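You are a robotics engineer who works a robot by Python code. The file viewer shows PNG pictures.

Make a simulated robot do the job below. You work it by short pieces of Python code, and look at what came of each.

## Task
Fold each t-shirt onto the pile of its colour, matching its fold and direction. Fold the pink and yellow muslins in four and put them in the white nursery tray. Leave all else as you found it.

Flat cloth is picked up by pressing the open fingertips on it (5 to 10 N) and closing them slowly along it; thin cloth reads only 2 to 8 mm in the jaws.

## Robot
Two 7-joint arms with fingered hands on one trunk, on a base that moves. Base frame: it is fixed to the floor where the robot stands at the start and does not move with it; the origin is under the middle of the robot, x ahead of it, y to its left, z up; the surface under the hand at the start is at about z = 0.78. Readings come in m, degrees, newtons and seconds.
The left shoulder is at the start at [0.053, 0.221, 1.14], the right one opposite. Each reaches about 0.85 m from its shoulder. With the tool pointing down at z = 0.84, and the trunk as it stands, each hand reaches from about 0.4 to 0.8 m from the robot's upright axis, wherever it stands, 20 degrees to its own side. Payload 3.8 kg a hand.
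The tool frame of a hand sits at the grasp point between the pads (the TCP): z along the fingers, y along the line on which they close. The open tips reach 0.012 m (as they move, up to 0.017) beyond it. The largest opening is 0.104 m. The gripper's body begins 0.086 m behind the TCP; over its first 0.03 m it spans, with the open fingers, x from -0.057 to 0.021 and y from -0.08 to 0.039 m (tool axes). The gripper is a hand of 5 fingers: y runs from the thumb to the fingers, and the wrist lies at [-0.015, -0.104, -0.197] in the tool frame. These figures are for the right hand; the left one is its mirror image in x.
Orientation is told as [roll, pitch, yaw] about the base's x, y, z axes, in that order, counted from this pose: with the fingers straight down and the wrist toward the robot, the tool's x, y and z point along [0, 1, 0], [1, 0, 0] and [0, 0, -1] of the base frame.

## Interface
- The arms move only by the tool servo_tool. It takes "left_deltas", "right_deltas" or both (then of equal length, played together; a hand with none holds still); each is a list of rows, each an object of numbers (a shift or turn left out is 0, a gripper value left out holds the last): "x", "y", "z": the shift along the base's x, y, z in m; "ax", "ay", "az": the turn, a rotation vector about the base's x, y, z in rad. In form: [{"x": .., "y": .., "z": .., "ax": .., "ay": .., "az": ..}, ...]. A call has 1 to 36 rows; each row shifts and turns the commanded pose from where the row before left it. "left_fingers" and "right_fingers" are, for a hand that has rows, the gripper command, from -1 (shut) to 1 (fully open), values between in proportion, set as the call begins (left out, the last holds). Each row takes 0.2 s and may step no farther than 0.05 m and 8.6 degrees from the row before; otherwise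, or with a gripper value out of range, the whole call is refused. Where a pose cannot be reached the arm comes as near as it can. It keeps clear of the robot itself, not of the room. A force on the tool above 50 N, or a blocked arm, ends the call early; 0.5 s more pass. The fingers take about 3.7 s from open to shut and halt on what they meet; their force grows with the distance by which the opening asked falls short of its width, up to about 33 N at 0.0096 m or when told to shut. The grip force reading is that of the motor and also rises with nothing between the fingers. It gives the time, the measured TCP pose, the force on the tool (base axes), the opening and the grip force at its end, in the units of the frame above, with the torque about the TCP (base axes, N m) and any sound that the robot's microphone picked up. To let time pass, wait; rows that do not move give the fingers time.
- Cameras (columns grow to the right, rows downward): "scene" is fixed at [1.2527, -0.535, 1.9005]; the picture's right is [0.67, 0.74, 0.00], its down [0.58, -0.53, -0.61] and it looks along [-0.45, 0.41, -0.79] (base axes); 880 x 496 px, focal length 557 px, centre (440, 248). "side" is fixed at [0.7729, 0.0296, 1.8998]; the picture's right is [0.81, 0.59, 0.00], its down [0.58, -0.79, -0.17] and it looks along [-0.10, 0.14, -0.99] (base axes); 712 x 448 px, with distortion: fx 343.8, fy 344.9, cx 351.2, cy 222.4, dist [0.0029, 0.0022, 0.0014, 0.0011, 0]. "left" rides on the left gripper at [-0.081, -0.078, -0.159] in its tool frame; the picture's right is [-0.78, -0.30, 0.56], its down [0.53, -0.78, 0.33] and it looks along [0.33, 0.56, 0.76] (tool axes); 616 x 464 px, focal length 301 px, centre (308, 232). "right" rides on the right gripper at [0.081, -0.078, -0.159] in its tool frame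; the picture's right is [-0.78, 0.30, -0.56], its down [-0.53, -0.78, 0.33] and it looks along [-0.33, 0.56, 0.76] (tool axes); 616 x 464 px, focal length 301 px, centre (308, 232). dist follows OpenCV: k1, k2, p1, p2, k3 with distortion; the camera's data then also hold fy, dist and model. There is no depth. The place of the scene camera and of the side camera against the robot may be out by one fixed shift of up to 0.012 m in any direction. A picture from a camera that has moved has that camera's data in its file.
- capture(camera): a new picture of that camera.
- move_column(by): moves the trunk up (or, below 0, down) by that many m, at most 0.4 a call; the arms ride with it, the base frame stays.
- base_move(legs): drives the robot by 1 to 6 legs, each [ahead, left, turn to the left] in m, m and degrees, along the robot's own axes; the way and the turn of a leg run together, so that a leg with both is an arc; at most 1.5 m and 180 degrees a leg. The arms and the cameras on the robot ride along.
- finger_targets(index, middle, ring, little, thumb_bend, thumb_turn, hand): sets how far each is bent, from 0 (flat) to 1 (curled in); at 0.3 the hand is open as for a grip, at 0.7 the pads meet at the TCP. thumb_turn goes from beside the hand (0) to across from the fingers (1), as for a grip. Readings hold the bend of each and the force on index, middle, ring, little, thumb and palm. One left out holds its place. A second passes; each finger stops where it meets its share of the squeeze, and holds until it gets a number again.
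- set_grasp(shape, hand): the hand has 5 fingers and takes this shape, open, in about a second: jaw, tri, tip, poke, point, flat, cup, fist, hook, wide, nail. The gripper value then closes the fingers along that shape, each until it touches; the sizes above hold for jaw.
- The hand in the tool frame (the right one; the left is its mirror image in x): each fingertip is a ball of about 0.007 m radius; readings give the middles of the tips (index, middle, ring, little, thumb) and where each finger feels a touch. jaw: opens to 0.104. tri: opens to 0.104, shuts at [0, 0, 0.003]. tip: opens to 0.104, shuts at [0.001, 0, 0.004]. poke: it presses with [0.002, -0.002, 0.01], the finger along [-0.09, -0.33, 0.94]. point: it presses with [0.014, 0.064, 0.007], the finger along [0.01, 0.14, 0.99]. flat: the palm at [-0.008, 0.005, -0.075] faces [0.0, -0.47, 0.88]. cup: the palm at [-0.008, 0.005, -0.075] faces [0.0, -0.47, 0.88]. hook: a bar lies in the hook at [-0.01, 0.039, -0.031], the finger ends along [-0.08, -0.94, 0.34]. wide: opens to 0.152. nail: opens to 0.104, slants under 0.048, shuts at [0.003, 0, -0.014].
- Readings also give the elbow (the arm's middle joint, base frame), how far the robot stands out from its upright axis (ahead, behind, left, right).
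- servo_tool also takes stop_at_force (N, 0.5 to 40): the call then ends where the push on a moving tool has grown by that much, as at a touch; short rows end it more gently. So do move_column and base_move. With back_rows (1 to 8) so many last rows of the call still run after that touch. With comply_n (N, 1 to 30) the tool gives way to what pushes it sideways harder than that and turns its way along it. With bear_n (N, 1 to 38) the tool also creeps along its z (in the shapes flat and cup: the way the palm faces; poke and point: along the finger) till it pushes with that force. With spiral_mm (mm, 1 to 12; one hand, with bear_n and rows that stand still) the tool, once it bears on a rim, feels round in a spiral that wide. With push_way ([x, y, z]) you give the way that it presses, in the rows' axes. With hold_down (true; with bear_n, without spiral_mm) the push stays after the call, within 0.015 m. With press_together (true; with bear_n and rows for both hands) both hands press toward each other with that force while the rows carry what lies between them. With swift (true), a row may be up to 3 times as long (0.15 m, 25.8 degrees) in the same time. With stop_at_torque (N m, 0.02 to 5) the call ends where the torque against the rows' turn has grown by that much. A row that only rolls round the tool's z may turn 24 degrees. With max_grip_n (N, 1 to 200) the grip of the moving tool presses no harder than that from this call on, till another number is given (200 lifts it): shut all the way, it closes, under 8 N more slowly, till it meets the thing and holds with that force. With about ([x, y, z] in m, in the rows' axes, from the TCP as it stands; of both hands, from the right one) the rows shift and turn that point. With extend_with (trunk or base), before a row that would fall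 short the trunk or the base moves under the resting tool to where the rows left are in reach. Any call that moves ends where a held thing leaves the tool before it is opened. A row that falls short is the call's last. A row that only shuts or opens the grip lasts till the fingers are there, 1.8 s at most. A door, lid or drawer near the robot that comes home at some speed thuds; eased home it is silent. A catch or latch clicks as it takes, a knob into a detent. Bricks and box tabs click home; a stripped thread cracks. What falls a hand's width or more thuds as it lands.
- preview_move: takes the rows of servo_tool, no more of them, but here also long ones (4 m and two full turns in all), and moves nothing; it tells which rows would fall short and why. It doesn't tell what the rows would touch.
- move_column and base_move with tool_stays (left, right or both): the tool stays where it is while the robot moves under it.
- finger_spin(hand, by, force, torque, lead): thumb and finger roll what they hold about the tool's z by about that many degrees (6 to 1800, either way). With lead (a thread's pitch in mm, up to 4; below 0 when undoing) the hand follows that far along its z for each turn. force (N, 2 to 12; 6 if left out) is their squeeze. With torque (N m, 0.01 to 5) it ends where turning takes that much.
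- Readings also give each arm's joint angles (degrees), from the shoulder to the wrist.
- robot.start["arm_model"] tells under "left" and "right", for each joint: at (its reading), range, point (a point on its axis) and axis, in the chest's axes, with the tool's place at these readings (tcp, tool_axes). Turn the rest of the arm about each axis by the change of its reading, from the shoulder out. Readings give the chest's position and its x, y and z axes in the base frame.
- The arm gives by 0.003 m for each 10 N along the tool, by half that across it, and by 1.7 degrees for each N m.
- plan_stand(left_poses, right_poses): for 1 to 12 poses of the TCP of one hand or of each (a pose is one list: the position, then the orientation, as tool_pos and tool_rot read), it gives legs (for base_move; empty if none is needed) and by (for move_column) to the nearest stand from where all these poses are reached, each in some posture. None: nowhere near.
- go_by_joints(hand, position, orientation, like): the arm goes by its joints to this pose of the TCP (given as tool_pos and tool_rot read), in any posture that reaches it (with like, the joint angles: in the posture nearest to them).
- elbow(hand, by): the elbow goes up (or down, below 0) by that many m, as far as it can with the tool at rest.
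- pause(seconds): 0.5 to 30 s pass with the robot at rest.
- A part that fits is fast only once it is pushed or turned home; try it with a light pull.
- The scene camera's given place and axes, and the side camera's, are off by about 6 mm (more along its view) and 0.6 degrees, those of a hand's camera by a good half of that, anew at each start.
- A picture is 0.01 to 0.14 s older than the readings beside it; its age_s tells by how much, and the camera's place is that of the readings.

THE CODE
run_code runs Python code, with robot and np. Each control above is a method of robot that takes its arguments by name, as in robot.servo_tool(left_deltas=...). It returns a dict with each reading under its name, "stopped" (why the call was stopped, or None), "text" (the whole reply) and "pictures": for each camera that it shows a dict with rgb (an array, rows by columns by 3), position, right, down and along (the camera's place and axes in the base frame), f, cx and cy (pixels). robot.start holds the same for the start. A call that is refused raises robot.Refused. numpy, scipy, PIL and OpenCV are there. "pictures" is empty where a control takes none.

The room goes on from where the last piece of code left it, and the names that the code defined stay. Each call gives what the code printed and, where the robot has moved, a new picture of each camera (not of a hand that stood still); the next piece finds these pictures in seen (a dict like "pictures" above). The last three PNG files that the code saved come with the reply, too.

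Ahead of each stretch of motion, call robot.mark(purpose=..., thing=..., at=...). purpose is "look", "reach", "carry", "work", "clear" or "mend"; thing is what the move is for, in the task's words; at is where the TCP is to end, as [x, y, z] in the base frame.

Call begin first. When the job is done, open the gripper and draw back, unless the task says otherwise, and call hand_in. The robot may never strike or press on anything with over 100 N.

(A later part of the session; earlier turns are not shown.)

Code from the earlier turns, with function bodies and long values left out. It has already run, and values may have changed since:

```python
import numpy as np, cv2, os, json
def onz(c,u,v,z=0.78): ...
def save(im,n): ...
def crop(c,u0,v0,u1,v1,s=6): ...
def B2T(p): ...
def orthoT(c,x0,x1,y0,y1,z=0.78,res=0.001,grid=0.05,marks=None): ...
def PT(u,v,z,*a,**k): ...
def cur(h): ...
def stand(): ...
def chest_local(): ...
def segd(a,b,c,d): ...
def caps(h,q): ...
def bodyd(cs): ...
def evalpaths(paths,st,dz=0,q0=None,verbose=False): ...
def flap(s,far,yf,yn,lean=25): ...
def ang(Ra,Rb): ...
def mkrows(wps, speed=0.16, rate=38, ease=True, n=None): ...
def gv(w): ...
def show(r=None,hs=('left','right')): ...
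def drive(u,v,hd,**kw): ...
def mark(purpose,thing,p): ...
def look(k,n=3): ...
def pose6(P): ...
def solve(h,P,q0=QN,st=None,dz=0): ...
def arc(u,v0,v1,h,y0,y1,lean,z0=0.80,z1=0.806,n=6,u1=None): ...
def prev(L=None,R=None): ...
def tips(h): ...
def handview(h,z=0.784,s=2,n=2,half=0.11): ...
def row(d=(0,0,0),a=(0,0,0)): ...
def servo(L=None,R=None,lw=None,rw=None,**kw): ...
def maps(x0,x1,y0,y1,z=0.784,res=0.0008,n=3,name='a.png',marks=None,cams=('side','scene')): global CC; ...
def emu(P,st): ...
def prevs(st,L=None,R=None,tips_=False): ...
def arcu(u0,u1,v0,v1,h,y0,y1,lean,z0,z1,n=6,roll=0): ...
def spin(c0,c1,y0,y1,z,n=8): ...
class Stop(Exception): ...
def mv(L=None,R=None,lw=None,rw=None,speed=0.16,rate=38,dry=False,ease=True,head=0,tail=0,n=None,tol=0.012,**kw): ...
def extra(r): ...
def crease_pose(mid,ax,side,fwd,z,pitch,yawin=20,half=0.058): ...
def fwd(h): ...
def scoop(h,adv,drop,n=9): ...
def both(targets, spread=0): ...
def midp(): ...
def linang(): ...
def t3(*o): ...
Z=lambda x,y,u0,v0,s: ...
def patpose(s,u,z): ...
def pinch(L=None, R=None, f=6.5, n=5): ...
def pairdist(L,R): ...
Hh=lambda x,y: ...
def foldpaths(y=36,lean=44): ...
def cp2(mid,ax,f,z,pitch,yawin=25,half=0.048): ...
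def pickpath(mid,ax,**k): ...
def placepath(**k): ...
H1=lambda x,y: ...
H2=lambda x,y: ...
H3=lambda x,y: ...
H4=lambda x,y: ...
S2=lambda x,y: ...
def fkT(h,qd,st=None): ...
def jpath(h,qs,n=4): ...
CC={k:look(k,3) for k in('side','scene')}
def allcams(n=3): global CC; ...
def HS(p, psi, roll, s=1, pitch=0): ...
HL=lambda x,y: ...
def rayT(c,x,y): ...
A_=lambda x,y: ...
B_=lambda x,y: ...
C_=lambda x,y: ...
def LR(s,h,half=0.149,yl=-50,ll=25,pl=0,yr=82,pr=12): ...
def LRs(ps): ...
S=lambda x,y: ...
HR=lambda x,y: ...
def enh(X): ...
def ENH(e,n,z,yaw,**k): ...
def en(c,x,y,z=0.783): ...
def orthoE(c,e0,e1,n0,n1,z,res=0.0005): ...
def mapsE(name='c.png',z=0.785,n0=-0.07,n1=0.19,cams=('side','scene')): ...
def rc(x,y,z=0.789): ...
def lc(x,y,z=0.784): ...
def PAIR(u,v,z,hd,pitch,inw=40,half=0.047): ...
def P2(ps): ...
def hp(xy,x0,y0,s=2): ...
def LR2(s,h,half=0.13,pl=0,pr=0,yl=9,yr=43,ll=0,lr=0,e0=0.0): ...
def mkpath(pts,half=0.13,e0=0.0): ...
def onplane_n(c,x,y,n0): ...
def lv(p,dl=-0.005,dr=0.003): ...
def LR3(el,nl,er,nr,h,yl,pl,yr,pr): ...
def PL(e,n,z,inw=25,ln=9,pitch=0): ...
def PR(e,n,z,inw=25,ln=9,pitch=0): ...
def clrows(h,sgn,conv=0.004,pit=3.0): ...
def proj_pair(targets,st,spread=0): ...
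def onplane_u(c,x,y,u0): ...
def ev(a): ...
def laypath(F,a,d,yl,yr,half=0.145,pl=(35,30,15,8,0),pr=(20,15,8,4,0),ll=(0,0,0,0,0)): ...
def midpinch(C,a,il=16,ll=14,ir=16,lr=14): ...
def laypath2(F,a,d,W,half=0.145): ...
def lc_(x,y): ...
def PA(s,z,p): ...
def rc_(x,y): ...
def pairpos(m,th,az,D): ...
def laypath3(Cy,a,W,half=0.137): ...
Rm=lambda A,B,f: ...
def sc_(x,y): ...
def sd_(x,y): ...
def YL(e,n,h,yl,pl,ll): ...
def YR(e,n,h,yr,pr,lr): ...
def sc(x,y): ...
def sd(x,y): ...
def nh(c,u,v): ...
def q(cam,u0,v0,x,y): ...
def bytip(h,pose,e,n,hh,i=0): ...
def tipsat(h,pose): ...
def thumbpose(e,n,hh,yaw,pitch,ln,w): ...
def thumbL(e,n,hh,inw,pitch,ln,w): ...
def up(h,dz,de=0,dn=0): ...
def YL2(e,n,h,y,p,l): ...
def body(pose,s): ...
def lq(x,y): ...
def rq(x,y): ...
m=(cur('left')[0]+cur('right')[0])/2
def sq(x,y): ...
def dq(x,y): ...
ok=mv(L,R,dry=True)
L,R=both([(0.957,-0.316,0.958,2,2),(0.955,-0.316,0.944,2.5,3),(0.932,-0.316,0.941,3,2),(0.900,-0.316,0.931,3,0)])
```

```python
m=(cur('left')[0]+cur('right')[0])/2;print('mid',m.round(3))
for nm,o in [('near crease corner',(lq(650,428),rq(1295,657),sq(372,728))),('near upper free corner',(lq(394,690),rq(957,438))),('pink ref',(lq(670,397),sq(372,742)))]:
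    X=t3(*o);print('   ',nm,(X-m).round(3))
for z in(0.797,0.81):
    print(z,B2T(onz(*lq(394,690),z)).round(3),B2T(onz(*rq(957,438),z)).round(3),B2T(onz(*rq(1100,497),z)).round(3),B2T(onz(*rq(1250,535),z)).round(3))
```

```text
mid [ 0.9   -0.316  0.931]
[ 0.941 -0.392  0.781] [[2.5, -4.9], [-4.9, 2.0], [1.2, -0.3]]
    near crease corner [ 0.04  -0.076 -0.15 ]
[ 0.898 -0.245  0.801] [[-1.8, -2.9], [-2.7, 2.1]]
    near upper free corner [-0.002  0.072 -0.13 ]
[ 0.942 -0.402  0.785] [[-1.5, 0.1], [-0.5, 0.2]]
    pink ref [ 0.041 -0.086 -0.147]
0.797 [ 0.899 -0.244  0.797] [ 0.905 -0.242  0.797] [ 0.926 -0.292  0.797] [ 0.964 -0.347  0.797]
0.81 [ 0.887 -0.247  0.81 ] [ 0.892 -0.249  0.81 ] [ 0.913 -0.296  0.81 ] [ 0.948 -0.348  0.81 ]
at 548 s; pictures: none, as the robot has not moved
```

```python
L,R=both([(0.872,-0.316,0.919,0,-3),(0.842,-0.316,0.892,0,-12),(0.817,-0.316,0.862,0,-26),(0.803,-0.316,0.845,0,-36)])
def thumbline(pose,s): return [(pose[0]+pose[1]@np.array(o)).round(3).tolist() for o in[(0,-0.02,0.003),(0,-0.042,-0.025),(s*-0.005,-0.06,-0.055)]]
for l,r in zip(L[-2:],R[-2:]): print(thumbline(l,-1),thumbline(r,1))
mark('carry','yellow muslin',R[-1])
mv(L,R,speed=0.08,rate=24)
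allcams()
save(np.hstack([crop(CC['left'],200,100,616,464,2),crop(CC['right'],0,100,416,464,2)]),'a.png')
save(np.hstack([crop(CC['scene'],410,270,590,460,4.5)[:850],crop(CC['side'],300,270,440,410,6.07)[:850]]),'b.png')
```

```text
[[0.798, -0.264, 0.85], [0.77, -0.252, 0.869], [0.748, -0.236, 0.891]] [[0.801, -0.368, 0.856], [0.775, -0.382, 0.875], [0.753, -0.4, 0.896]]
[[0.782, -0.264, 0.836], [0.758, -0.252, 0.86], [0.74, -0.236, 0.885]] [[0.787, -0.368, 0.842], [0.764, -0.382, 0.865], [0.746, -0.4, 0.89]]
t 550.1 stopped: None
  left [ 0.8002 -0.2688  0.8424] [-11.8  -8.6 -14.4] w 0.0 F [0.2, 0.7, 1.1] ff [0.0, 0.0, 0.1, 0.0, 0.1, 0.0] q [54, 14, -35, 71, 34, -57, 17]
  right [ 0.8052 -0.3629  0.848 ] [14.1 -9.1 16.7] w 0.0 F [0.5, 0.0, 0.1] ff [0.0, 0.0, 0.0, 0.1, 0.0, 0.0] q [83, 26, -86, 66, 68, -35, 33]
at 550 s; pictures: scene, right, left, side, a.png, b.png
```

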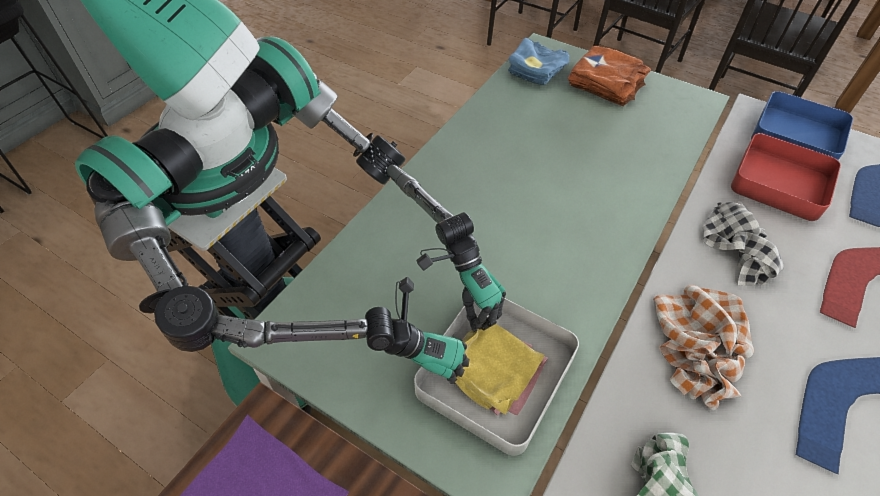

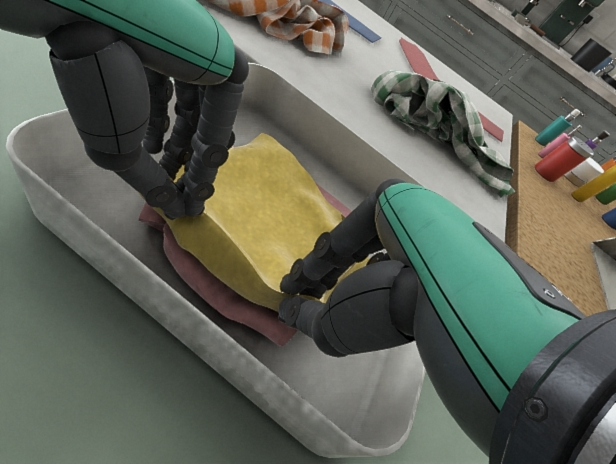

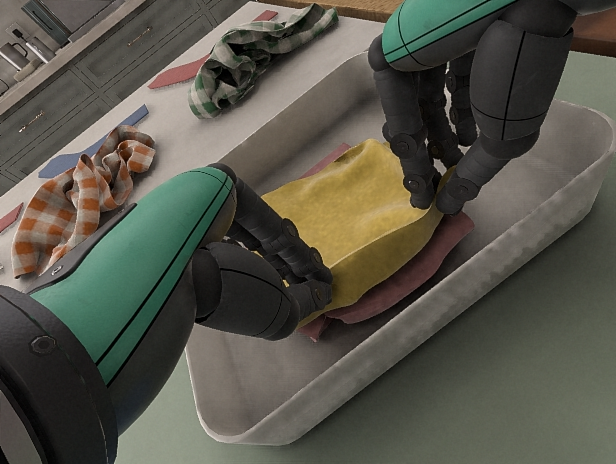

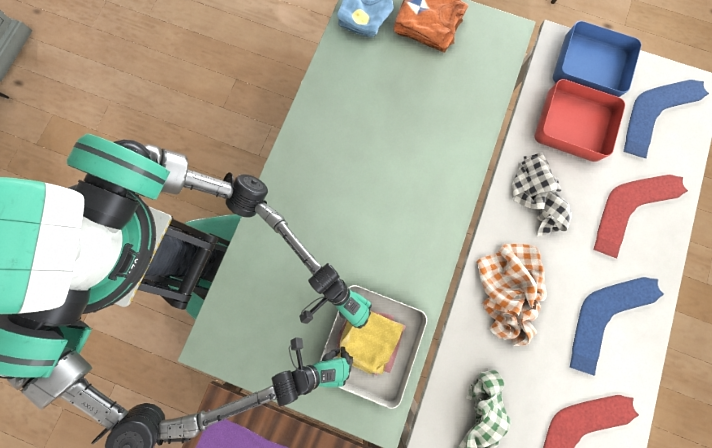

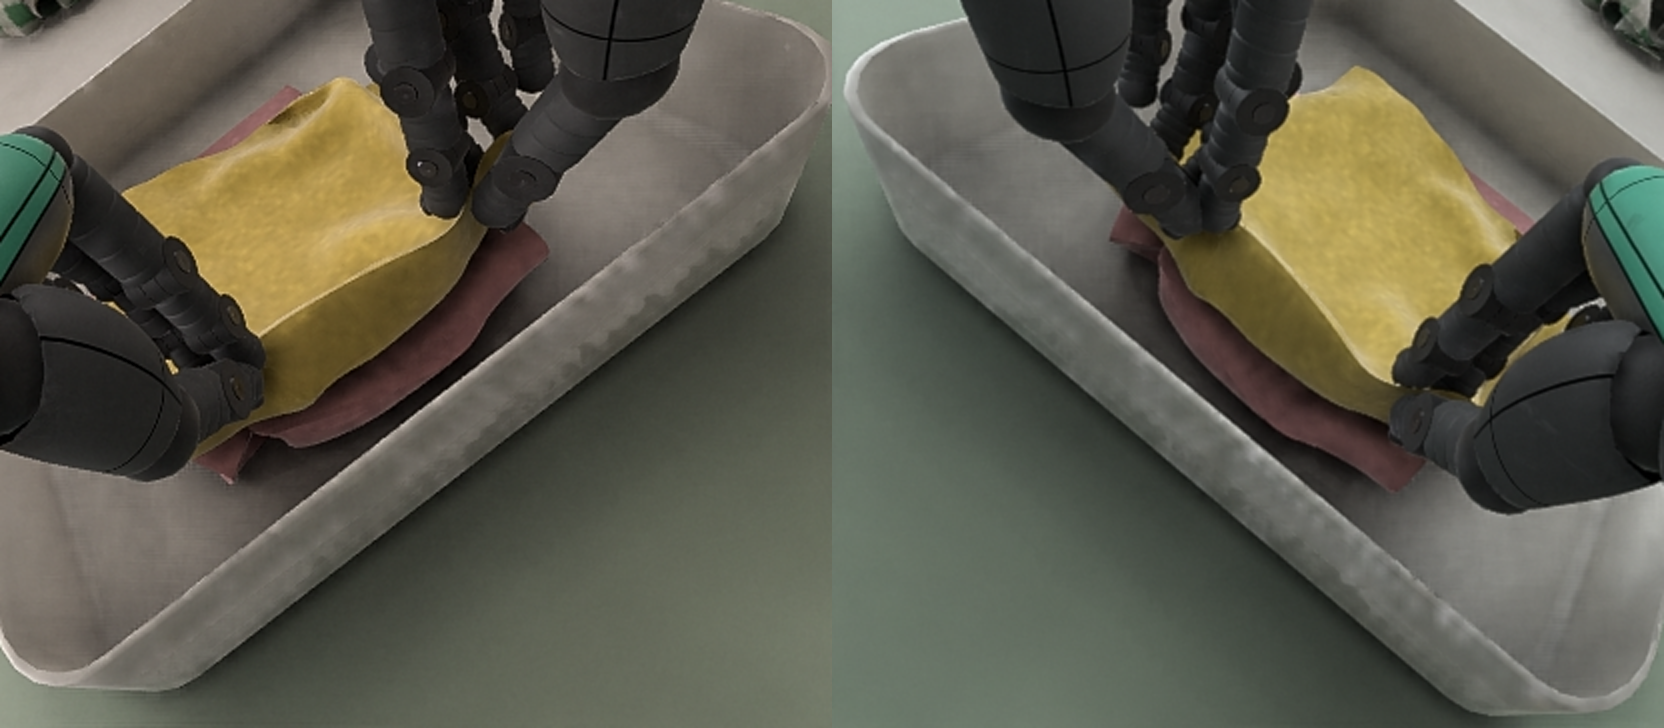

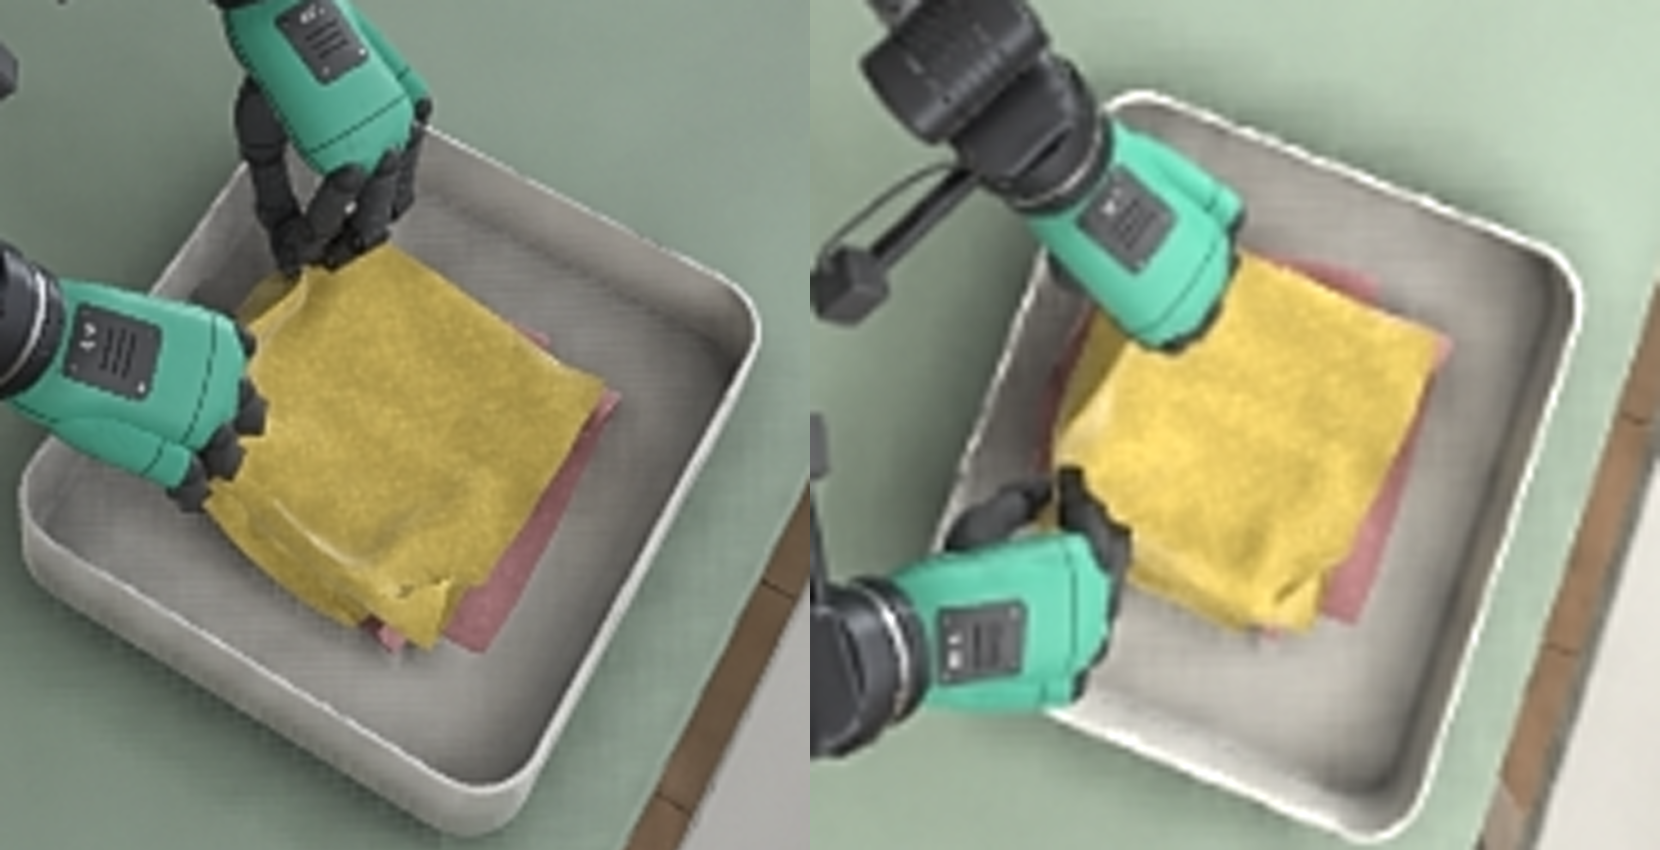

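```python
L,R=both([(0.797,-0.316,0.838,1,-5)])
mark('carry','yellow muslin',R[-1])
mv(L,R,speed=0.05,rate=20)
mark('clear','yellow muslin',R[-1])
servo([row()]*4,[row()]*4,lw=0.026,rw=0.026)
allcams()
save(np.hstack([crop(CC['left'],200,100,616,464,2),crop(CC['right'],0,100,416,464,2)]),'a.png')
save(np.hstack([crop(CC['scene'],410,270,590,460,4.5)[:850],crop(CC['side'],300,270,440,410,6.07)[:850]]),'b.png')
for h in('left','right'): print(h,tips(h).round(3).tolist())
```

```text
t 551.2 stopped: None
  left [ 0.7934 -0.2688  0.8351] [-13.2  -3.8 -13.4] w 0.0 F [0.1, 0.0, 1.0] ff [0.0, 0.0, 0.1, 0.0, 0.0, 0.0] q [56, 13, -34, 68, 35, -61, 17]
  right [ 0.8004 -0.3638  0.8407] [15.  -4.3 17.6] w 0.0 F [0.3, 0.3, 0.0] ff [0.0, 0.1, 0.0, 0.0, 0.0, 0.0] q [83, 24, -85, 62, 76, -39, 25]
t 552.8 stopped: None
  left [ 0.7929 -0.2691  0.8353] [-13.1  -3.8 -13.4] w 0.0269 F [0.1, 0.6, 0.9] ff [0.0, 0.1, 0.1, 0.0, 0.1, 0.0] q [56, 13, -34, 68, 35, -61, 17]
  right [ 0.8006 -0.3637  0.8402] [15.  -4.3 17.6] w 0.026 F [-0.1, 0.0, -0.1] ff [0.0, 0.0, 0.0, 0.0, 0.0, 0.0] q [83, 24, -85, 62, 76, -39, 25]
left [[0.811, -0.281, 0.834], [0.814, -0.264, 0.83], [0.82, -0.248, 0.83], [0.825, -0.232, 0.839], [0.773, -0.265, 0.831]]
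right [[0.819, -0.351, 0.84], [0.823, -0.367, 0.835], [0.828, -0.383, 0.834], [0.836, -0.399, 0.843], [0.78, -0.369, 0.835]]
at 553 s; pictures: scene, right, left, side, a.png, b.png
```

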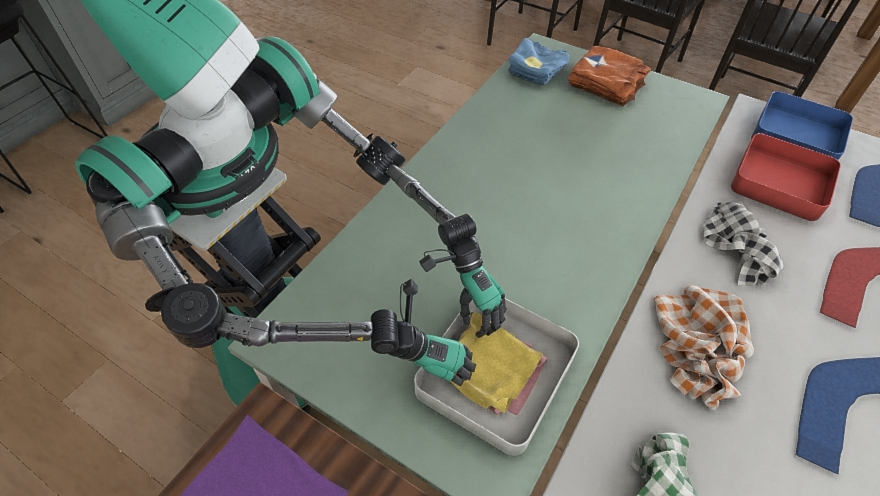

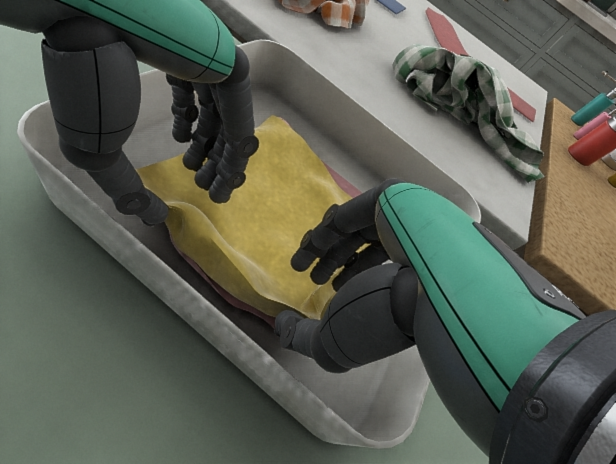

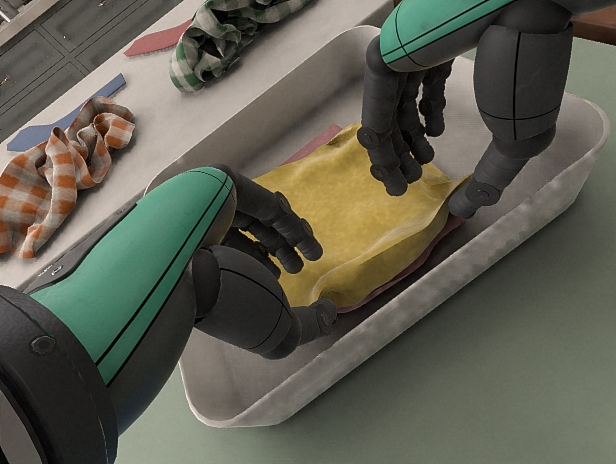

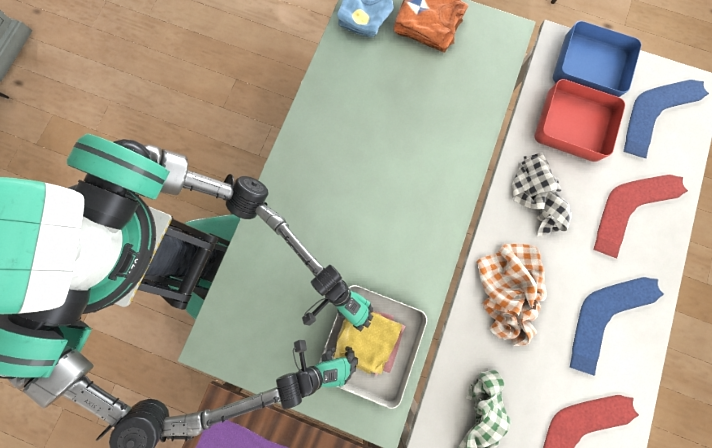

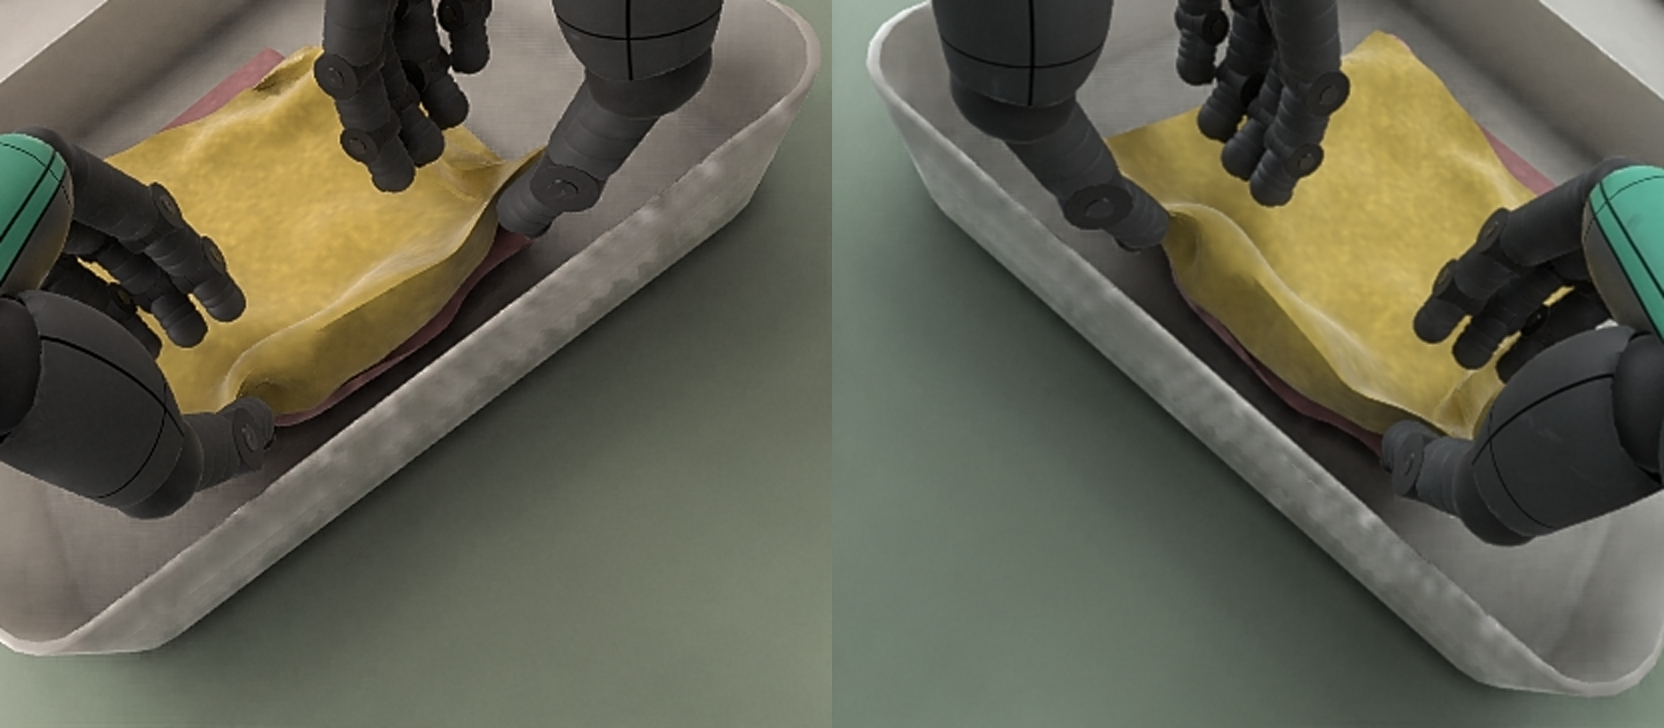

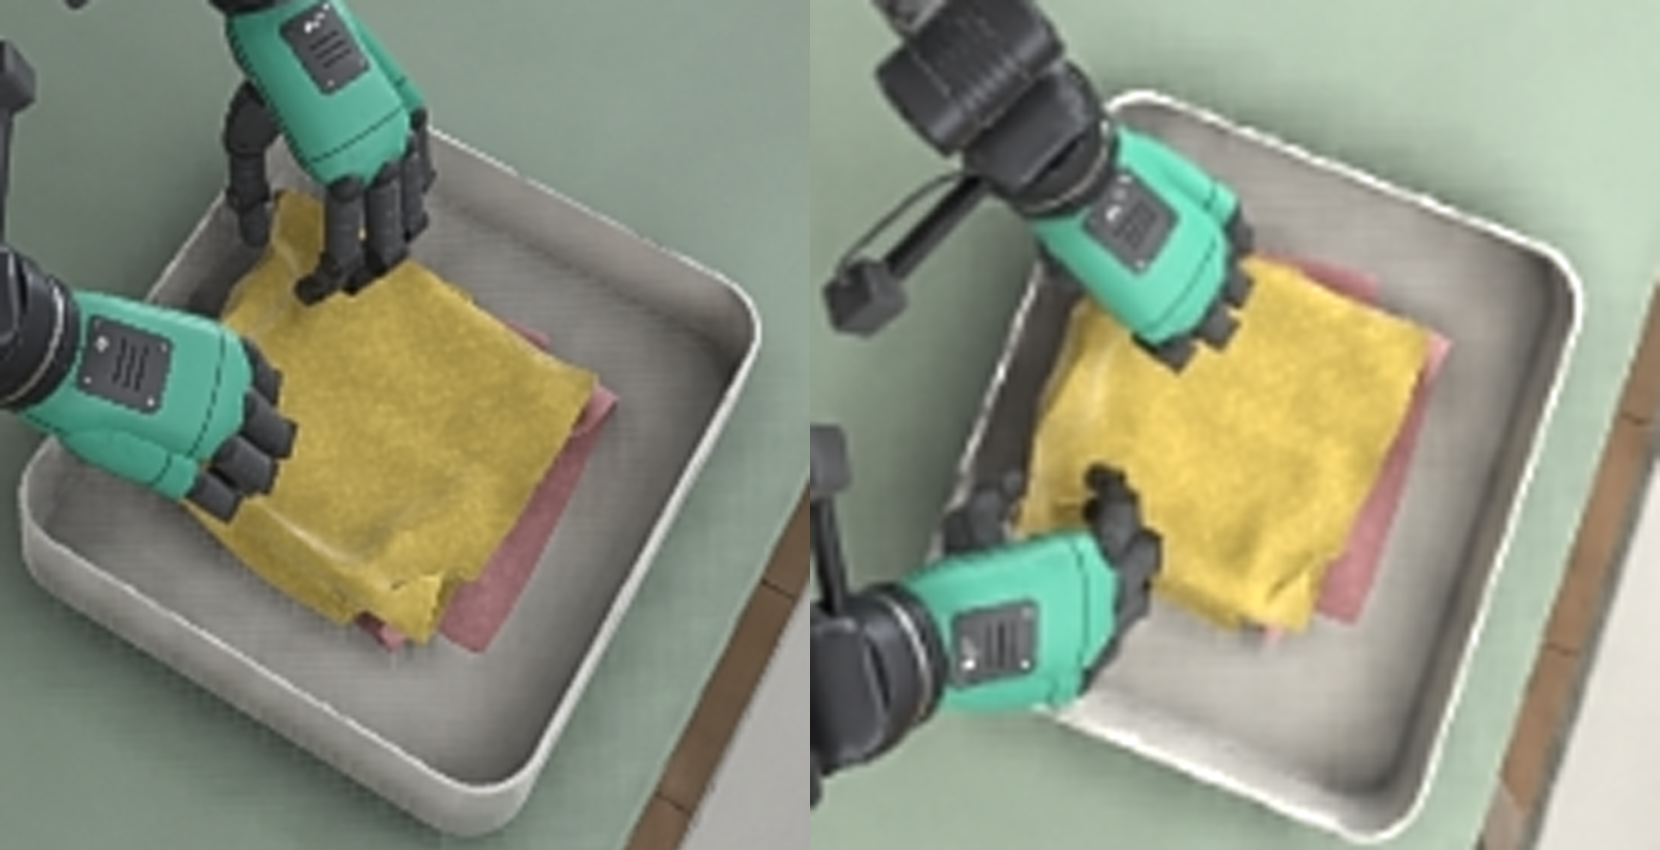

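```python
def sh(h,du,dv,dz): p,R=cur(h);return (p+[du,dv,dz],R)
L=[sh('left',-0.007,0,0.02),sh('left',-0.028,0.003,0.046),sh('left',-0.07,0.02,0.10)]
R=[sh('right',-0.008,0,0.02),sh('right',-0.030,-0.003,0.046),sh('right',-0.075,-0.02,0.10)]
mark('clear','yellow muslin',R[-1])
mv(L,R,speed=0.07)
allcams()
save(np.hstack([crop(CC['left'],200,50,616,414,2),crop(CC['right'],0,50,416,414,2)]),'a.png')
save(np.hstack([crop(CC['scene'],410,280,590,460,5),crop(CC['side'],305,275,435,415,6.43)[:900]]),'b.png')
save(np.hstack([orthoT(CC[k],0.72,1.04,-0.49,-0.14,z=0.805,res=0.0005) for k in('side','scene')]),'c.png')
```

```text
t 555.4 stopped: None
  left [ 0.7233 -0.2489  0.9351] [-13.1  -3.7 -13.6] w 0.0269 F [0.1, 0.8, 0.8] ff [0.1, 0.0, 0.0, 0.0, 0.0, 0.0] q [53, 21, -30, 95, 38, -80, 26]
  right [ 0.7262 -0.3842  0.941 ] [15.  -4.3 17.8] w 0.0258 F [0.1, 0.0, 0.1] ff [0.0, 0.0, 0.0, 0.0, 0.0, 0.0] q [90, 41, -83, 92, 71, -50, 41]
at 555 s; pictures: scene, right, left, side, a.png, b.png, c.png
```

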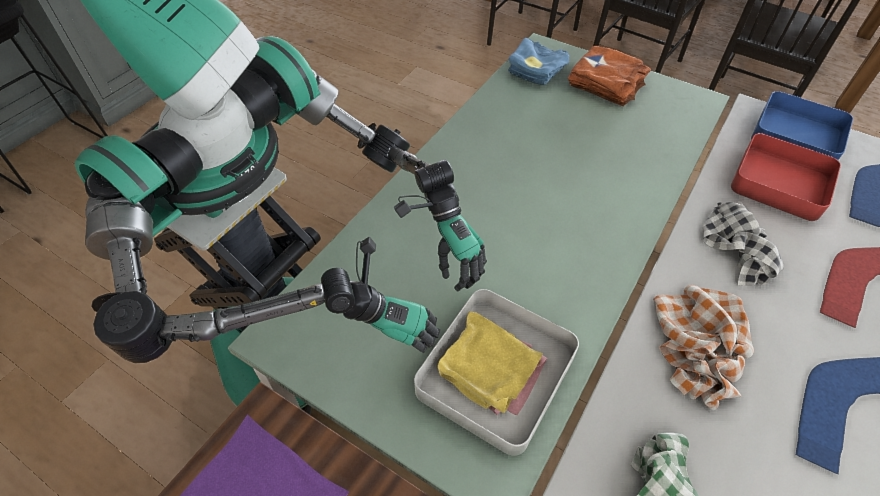

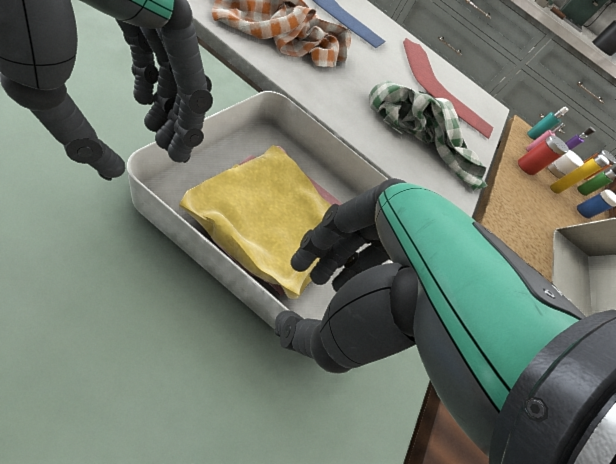

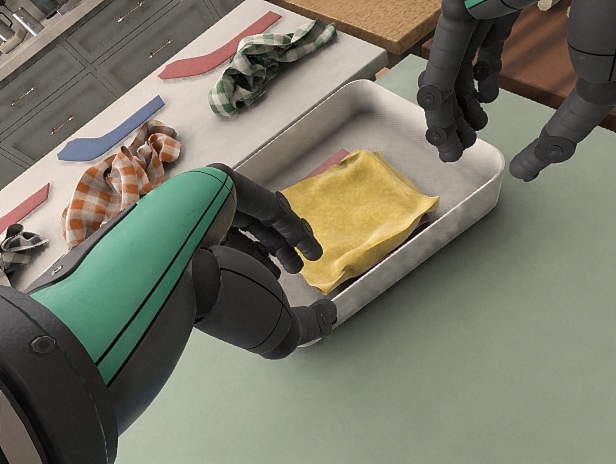

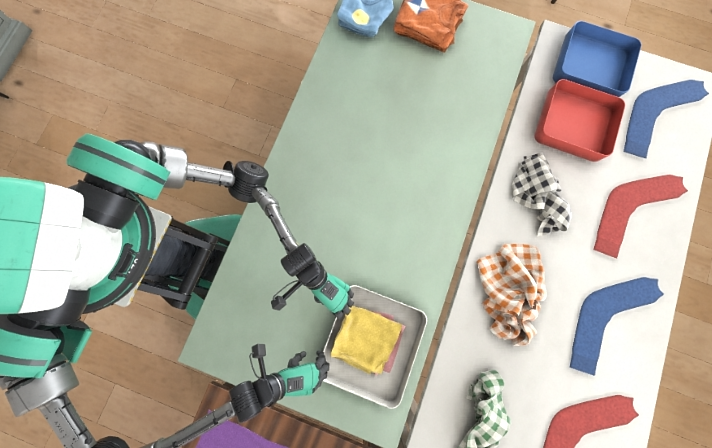

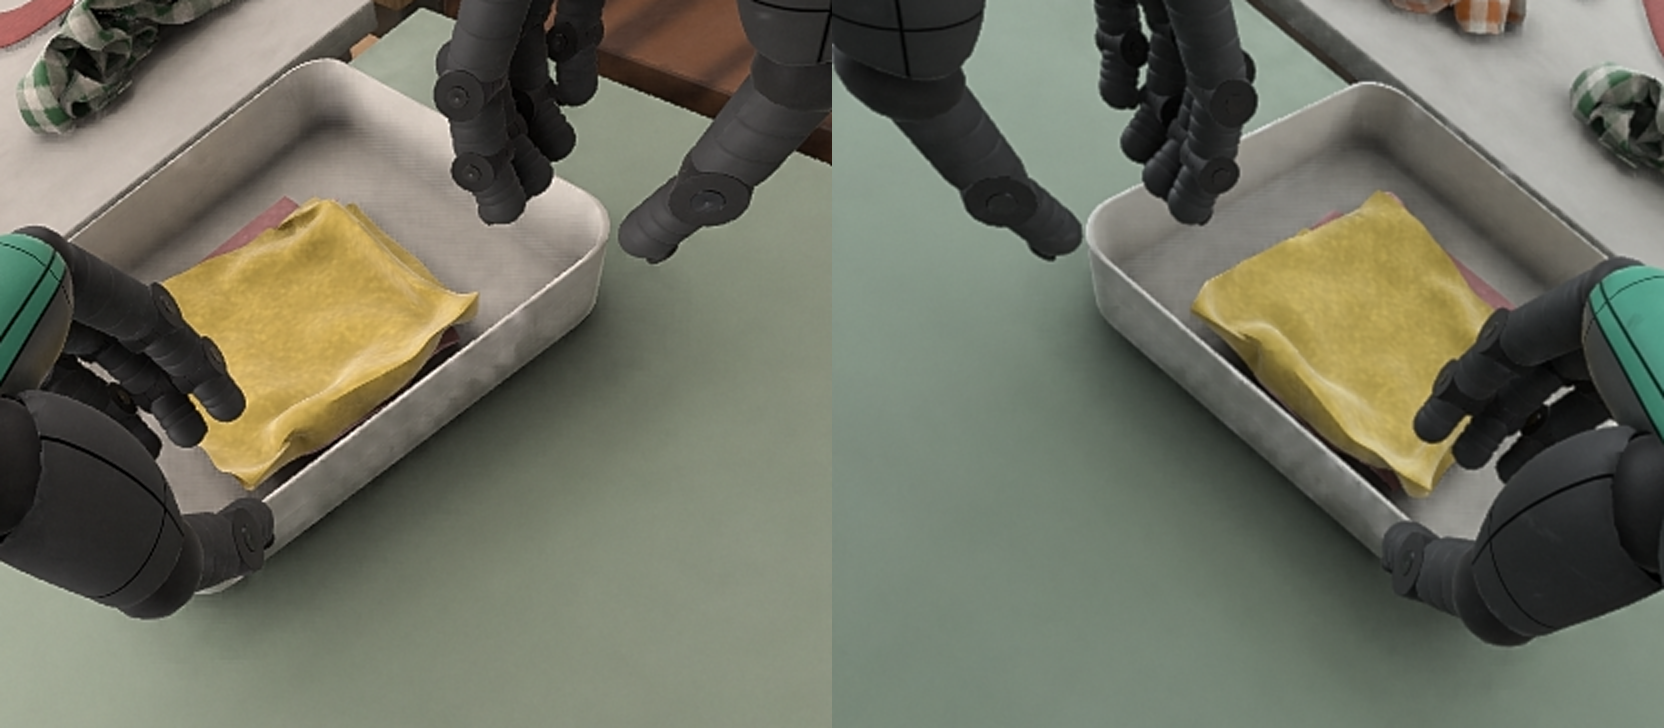

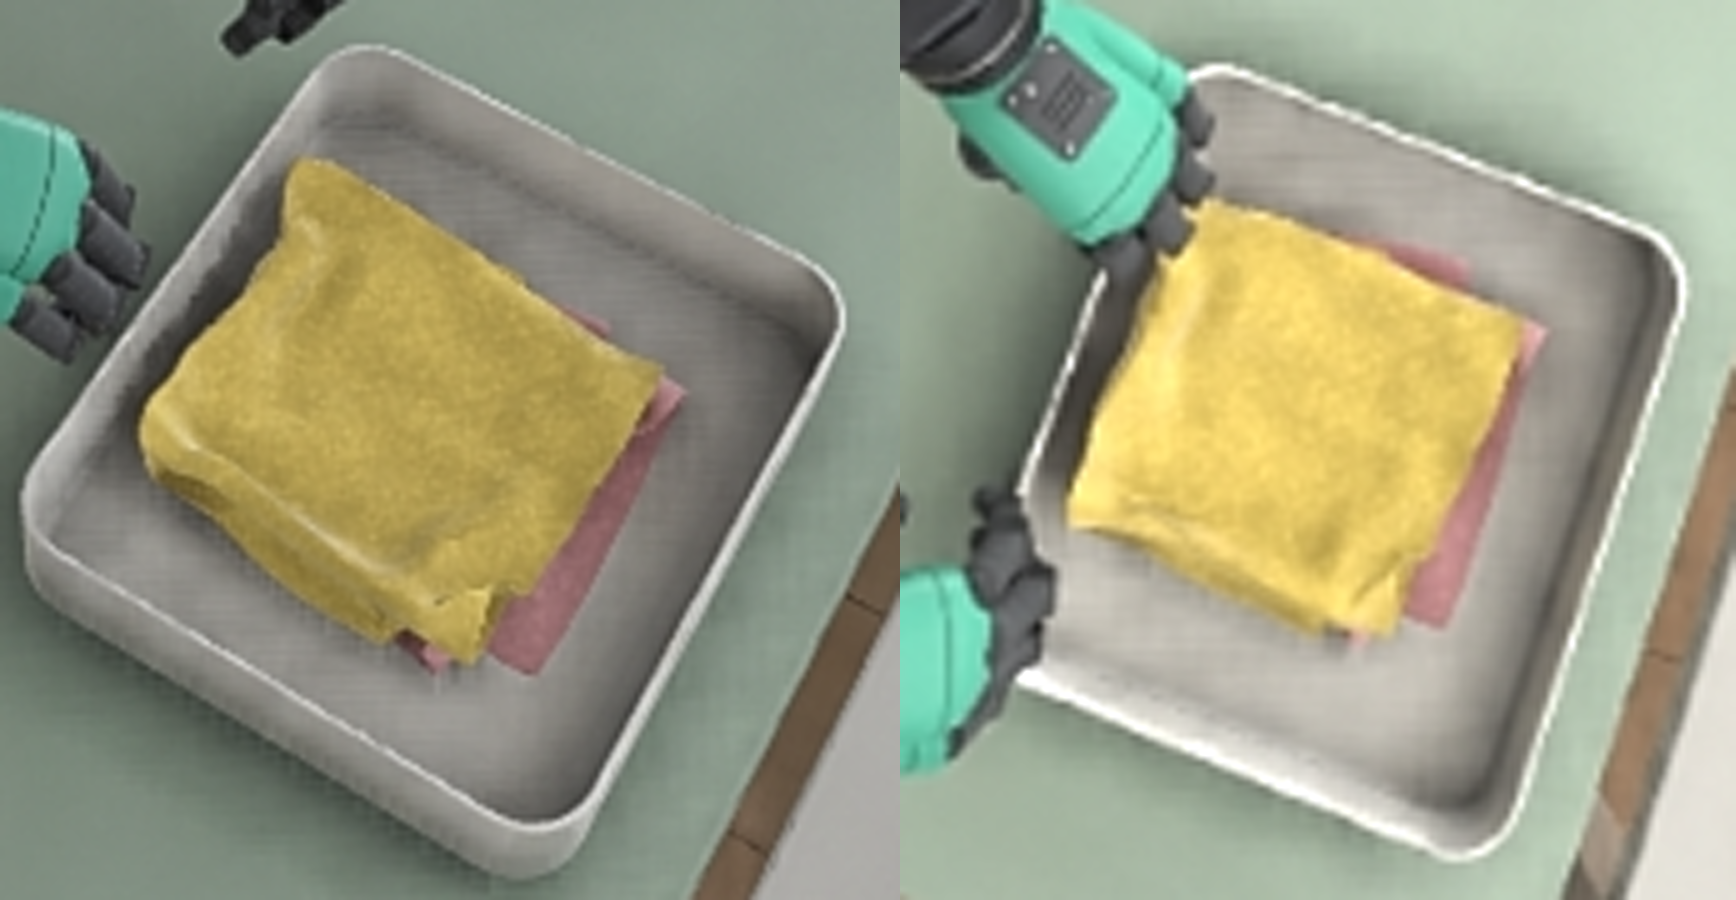

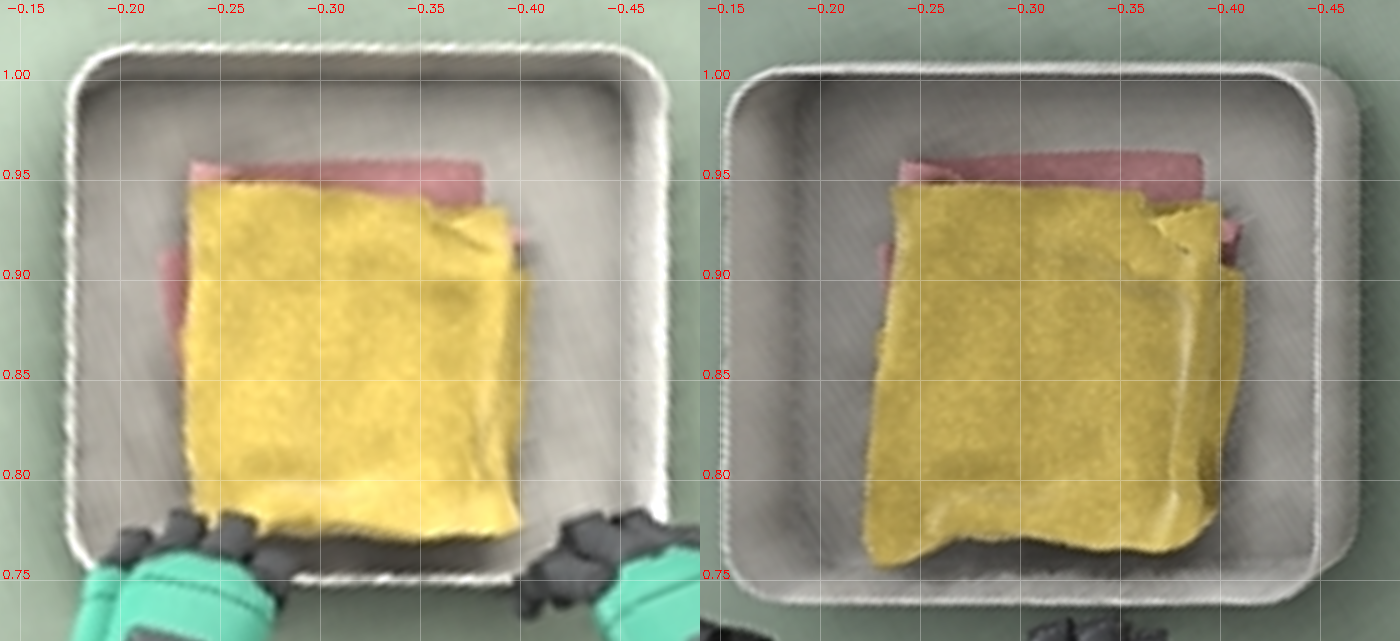

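```python
def lq(x,y): return (CC['left'],200+(x+.5)/2-.5,50+(y+.5)/2-.5)
def rq(x,y): return (CC['right'],(x-832+.5)/2-.5,50+(y+.5)/2-.5)
def sq(x,y): return (CC['scene'],410+(x+.5)/5-.5,280+(y+.5)/5-.5)
t3(lq(250,488),rq(1195,300),sq(305,162));t3(lq(478,295),rq(1420,495),sq(145,425))
L=[PT(0.60,-0.13,1.02,-5,pitch=8)];R=[PT(0.60,-0.50,1.02,5,pitch=8)]
mark('clear','yellow muslin',R[-1])
mv(L,R,lw=0.10,rw=0.10,speed=0.13,max_grip_n=200)
allcams(4)
s0=robot.start['pictures']
print(s0.keys())
save(np.vstack([s0['scene']['rgb'],CC['scene']['rgb']]),'a.png')
save(np.vstack([s0['side']['rgb'],CC['side']['rgb']]),'b.png')
save(np.hstack([crop(CC['scene'],490,20,670,120,6),crop(CC['side'],320,0,480,100,6)])[:, :1990].copy(),'c.png')
```

```text
[ 0.769 -0.241  0.835] [[-2.6, -3.5], [-0.9, 5.7], [0.7, -1.3]]
[ 0.776 -0.39   0.83 ] [[0.2, 0.4], [0.4, 0.0], [0.1, -0.1]]
t 557.7 stopped: None
  left [ 0.6    -0.1299  1.0202] [-0.2 -8.2 -4.8] w 0.0991 F [0.1, 0.4, 0.4] ff [0.0, 0.1, 0.1, 0.0, 0.1, 0.1] q [44, 42, -17, 132, 39, -101, 36]
  right [ 0.5998 -0.4994  1.0192] [ 0.2 -8.1  4.8] w 0.0972 F [0.2, -0.2, 0.0] ff [0.0, 0.0, 0.0, 0.0, 0.0, 0.0] q [100, 68, -80, 131, 59, -74, 61]
dict_keys(['scene', 'right', 'left', 'side'])
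at 558 s; pictures: scene, right, left, side, a.png, b.png, c.png
```

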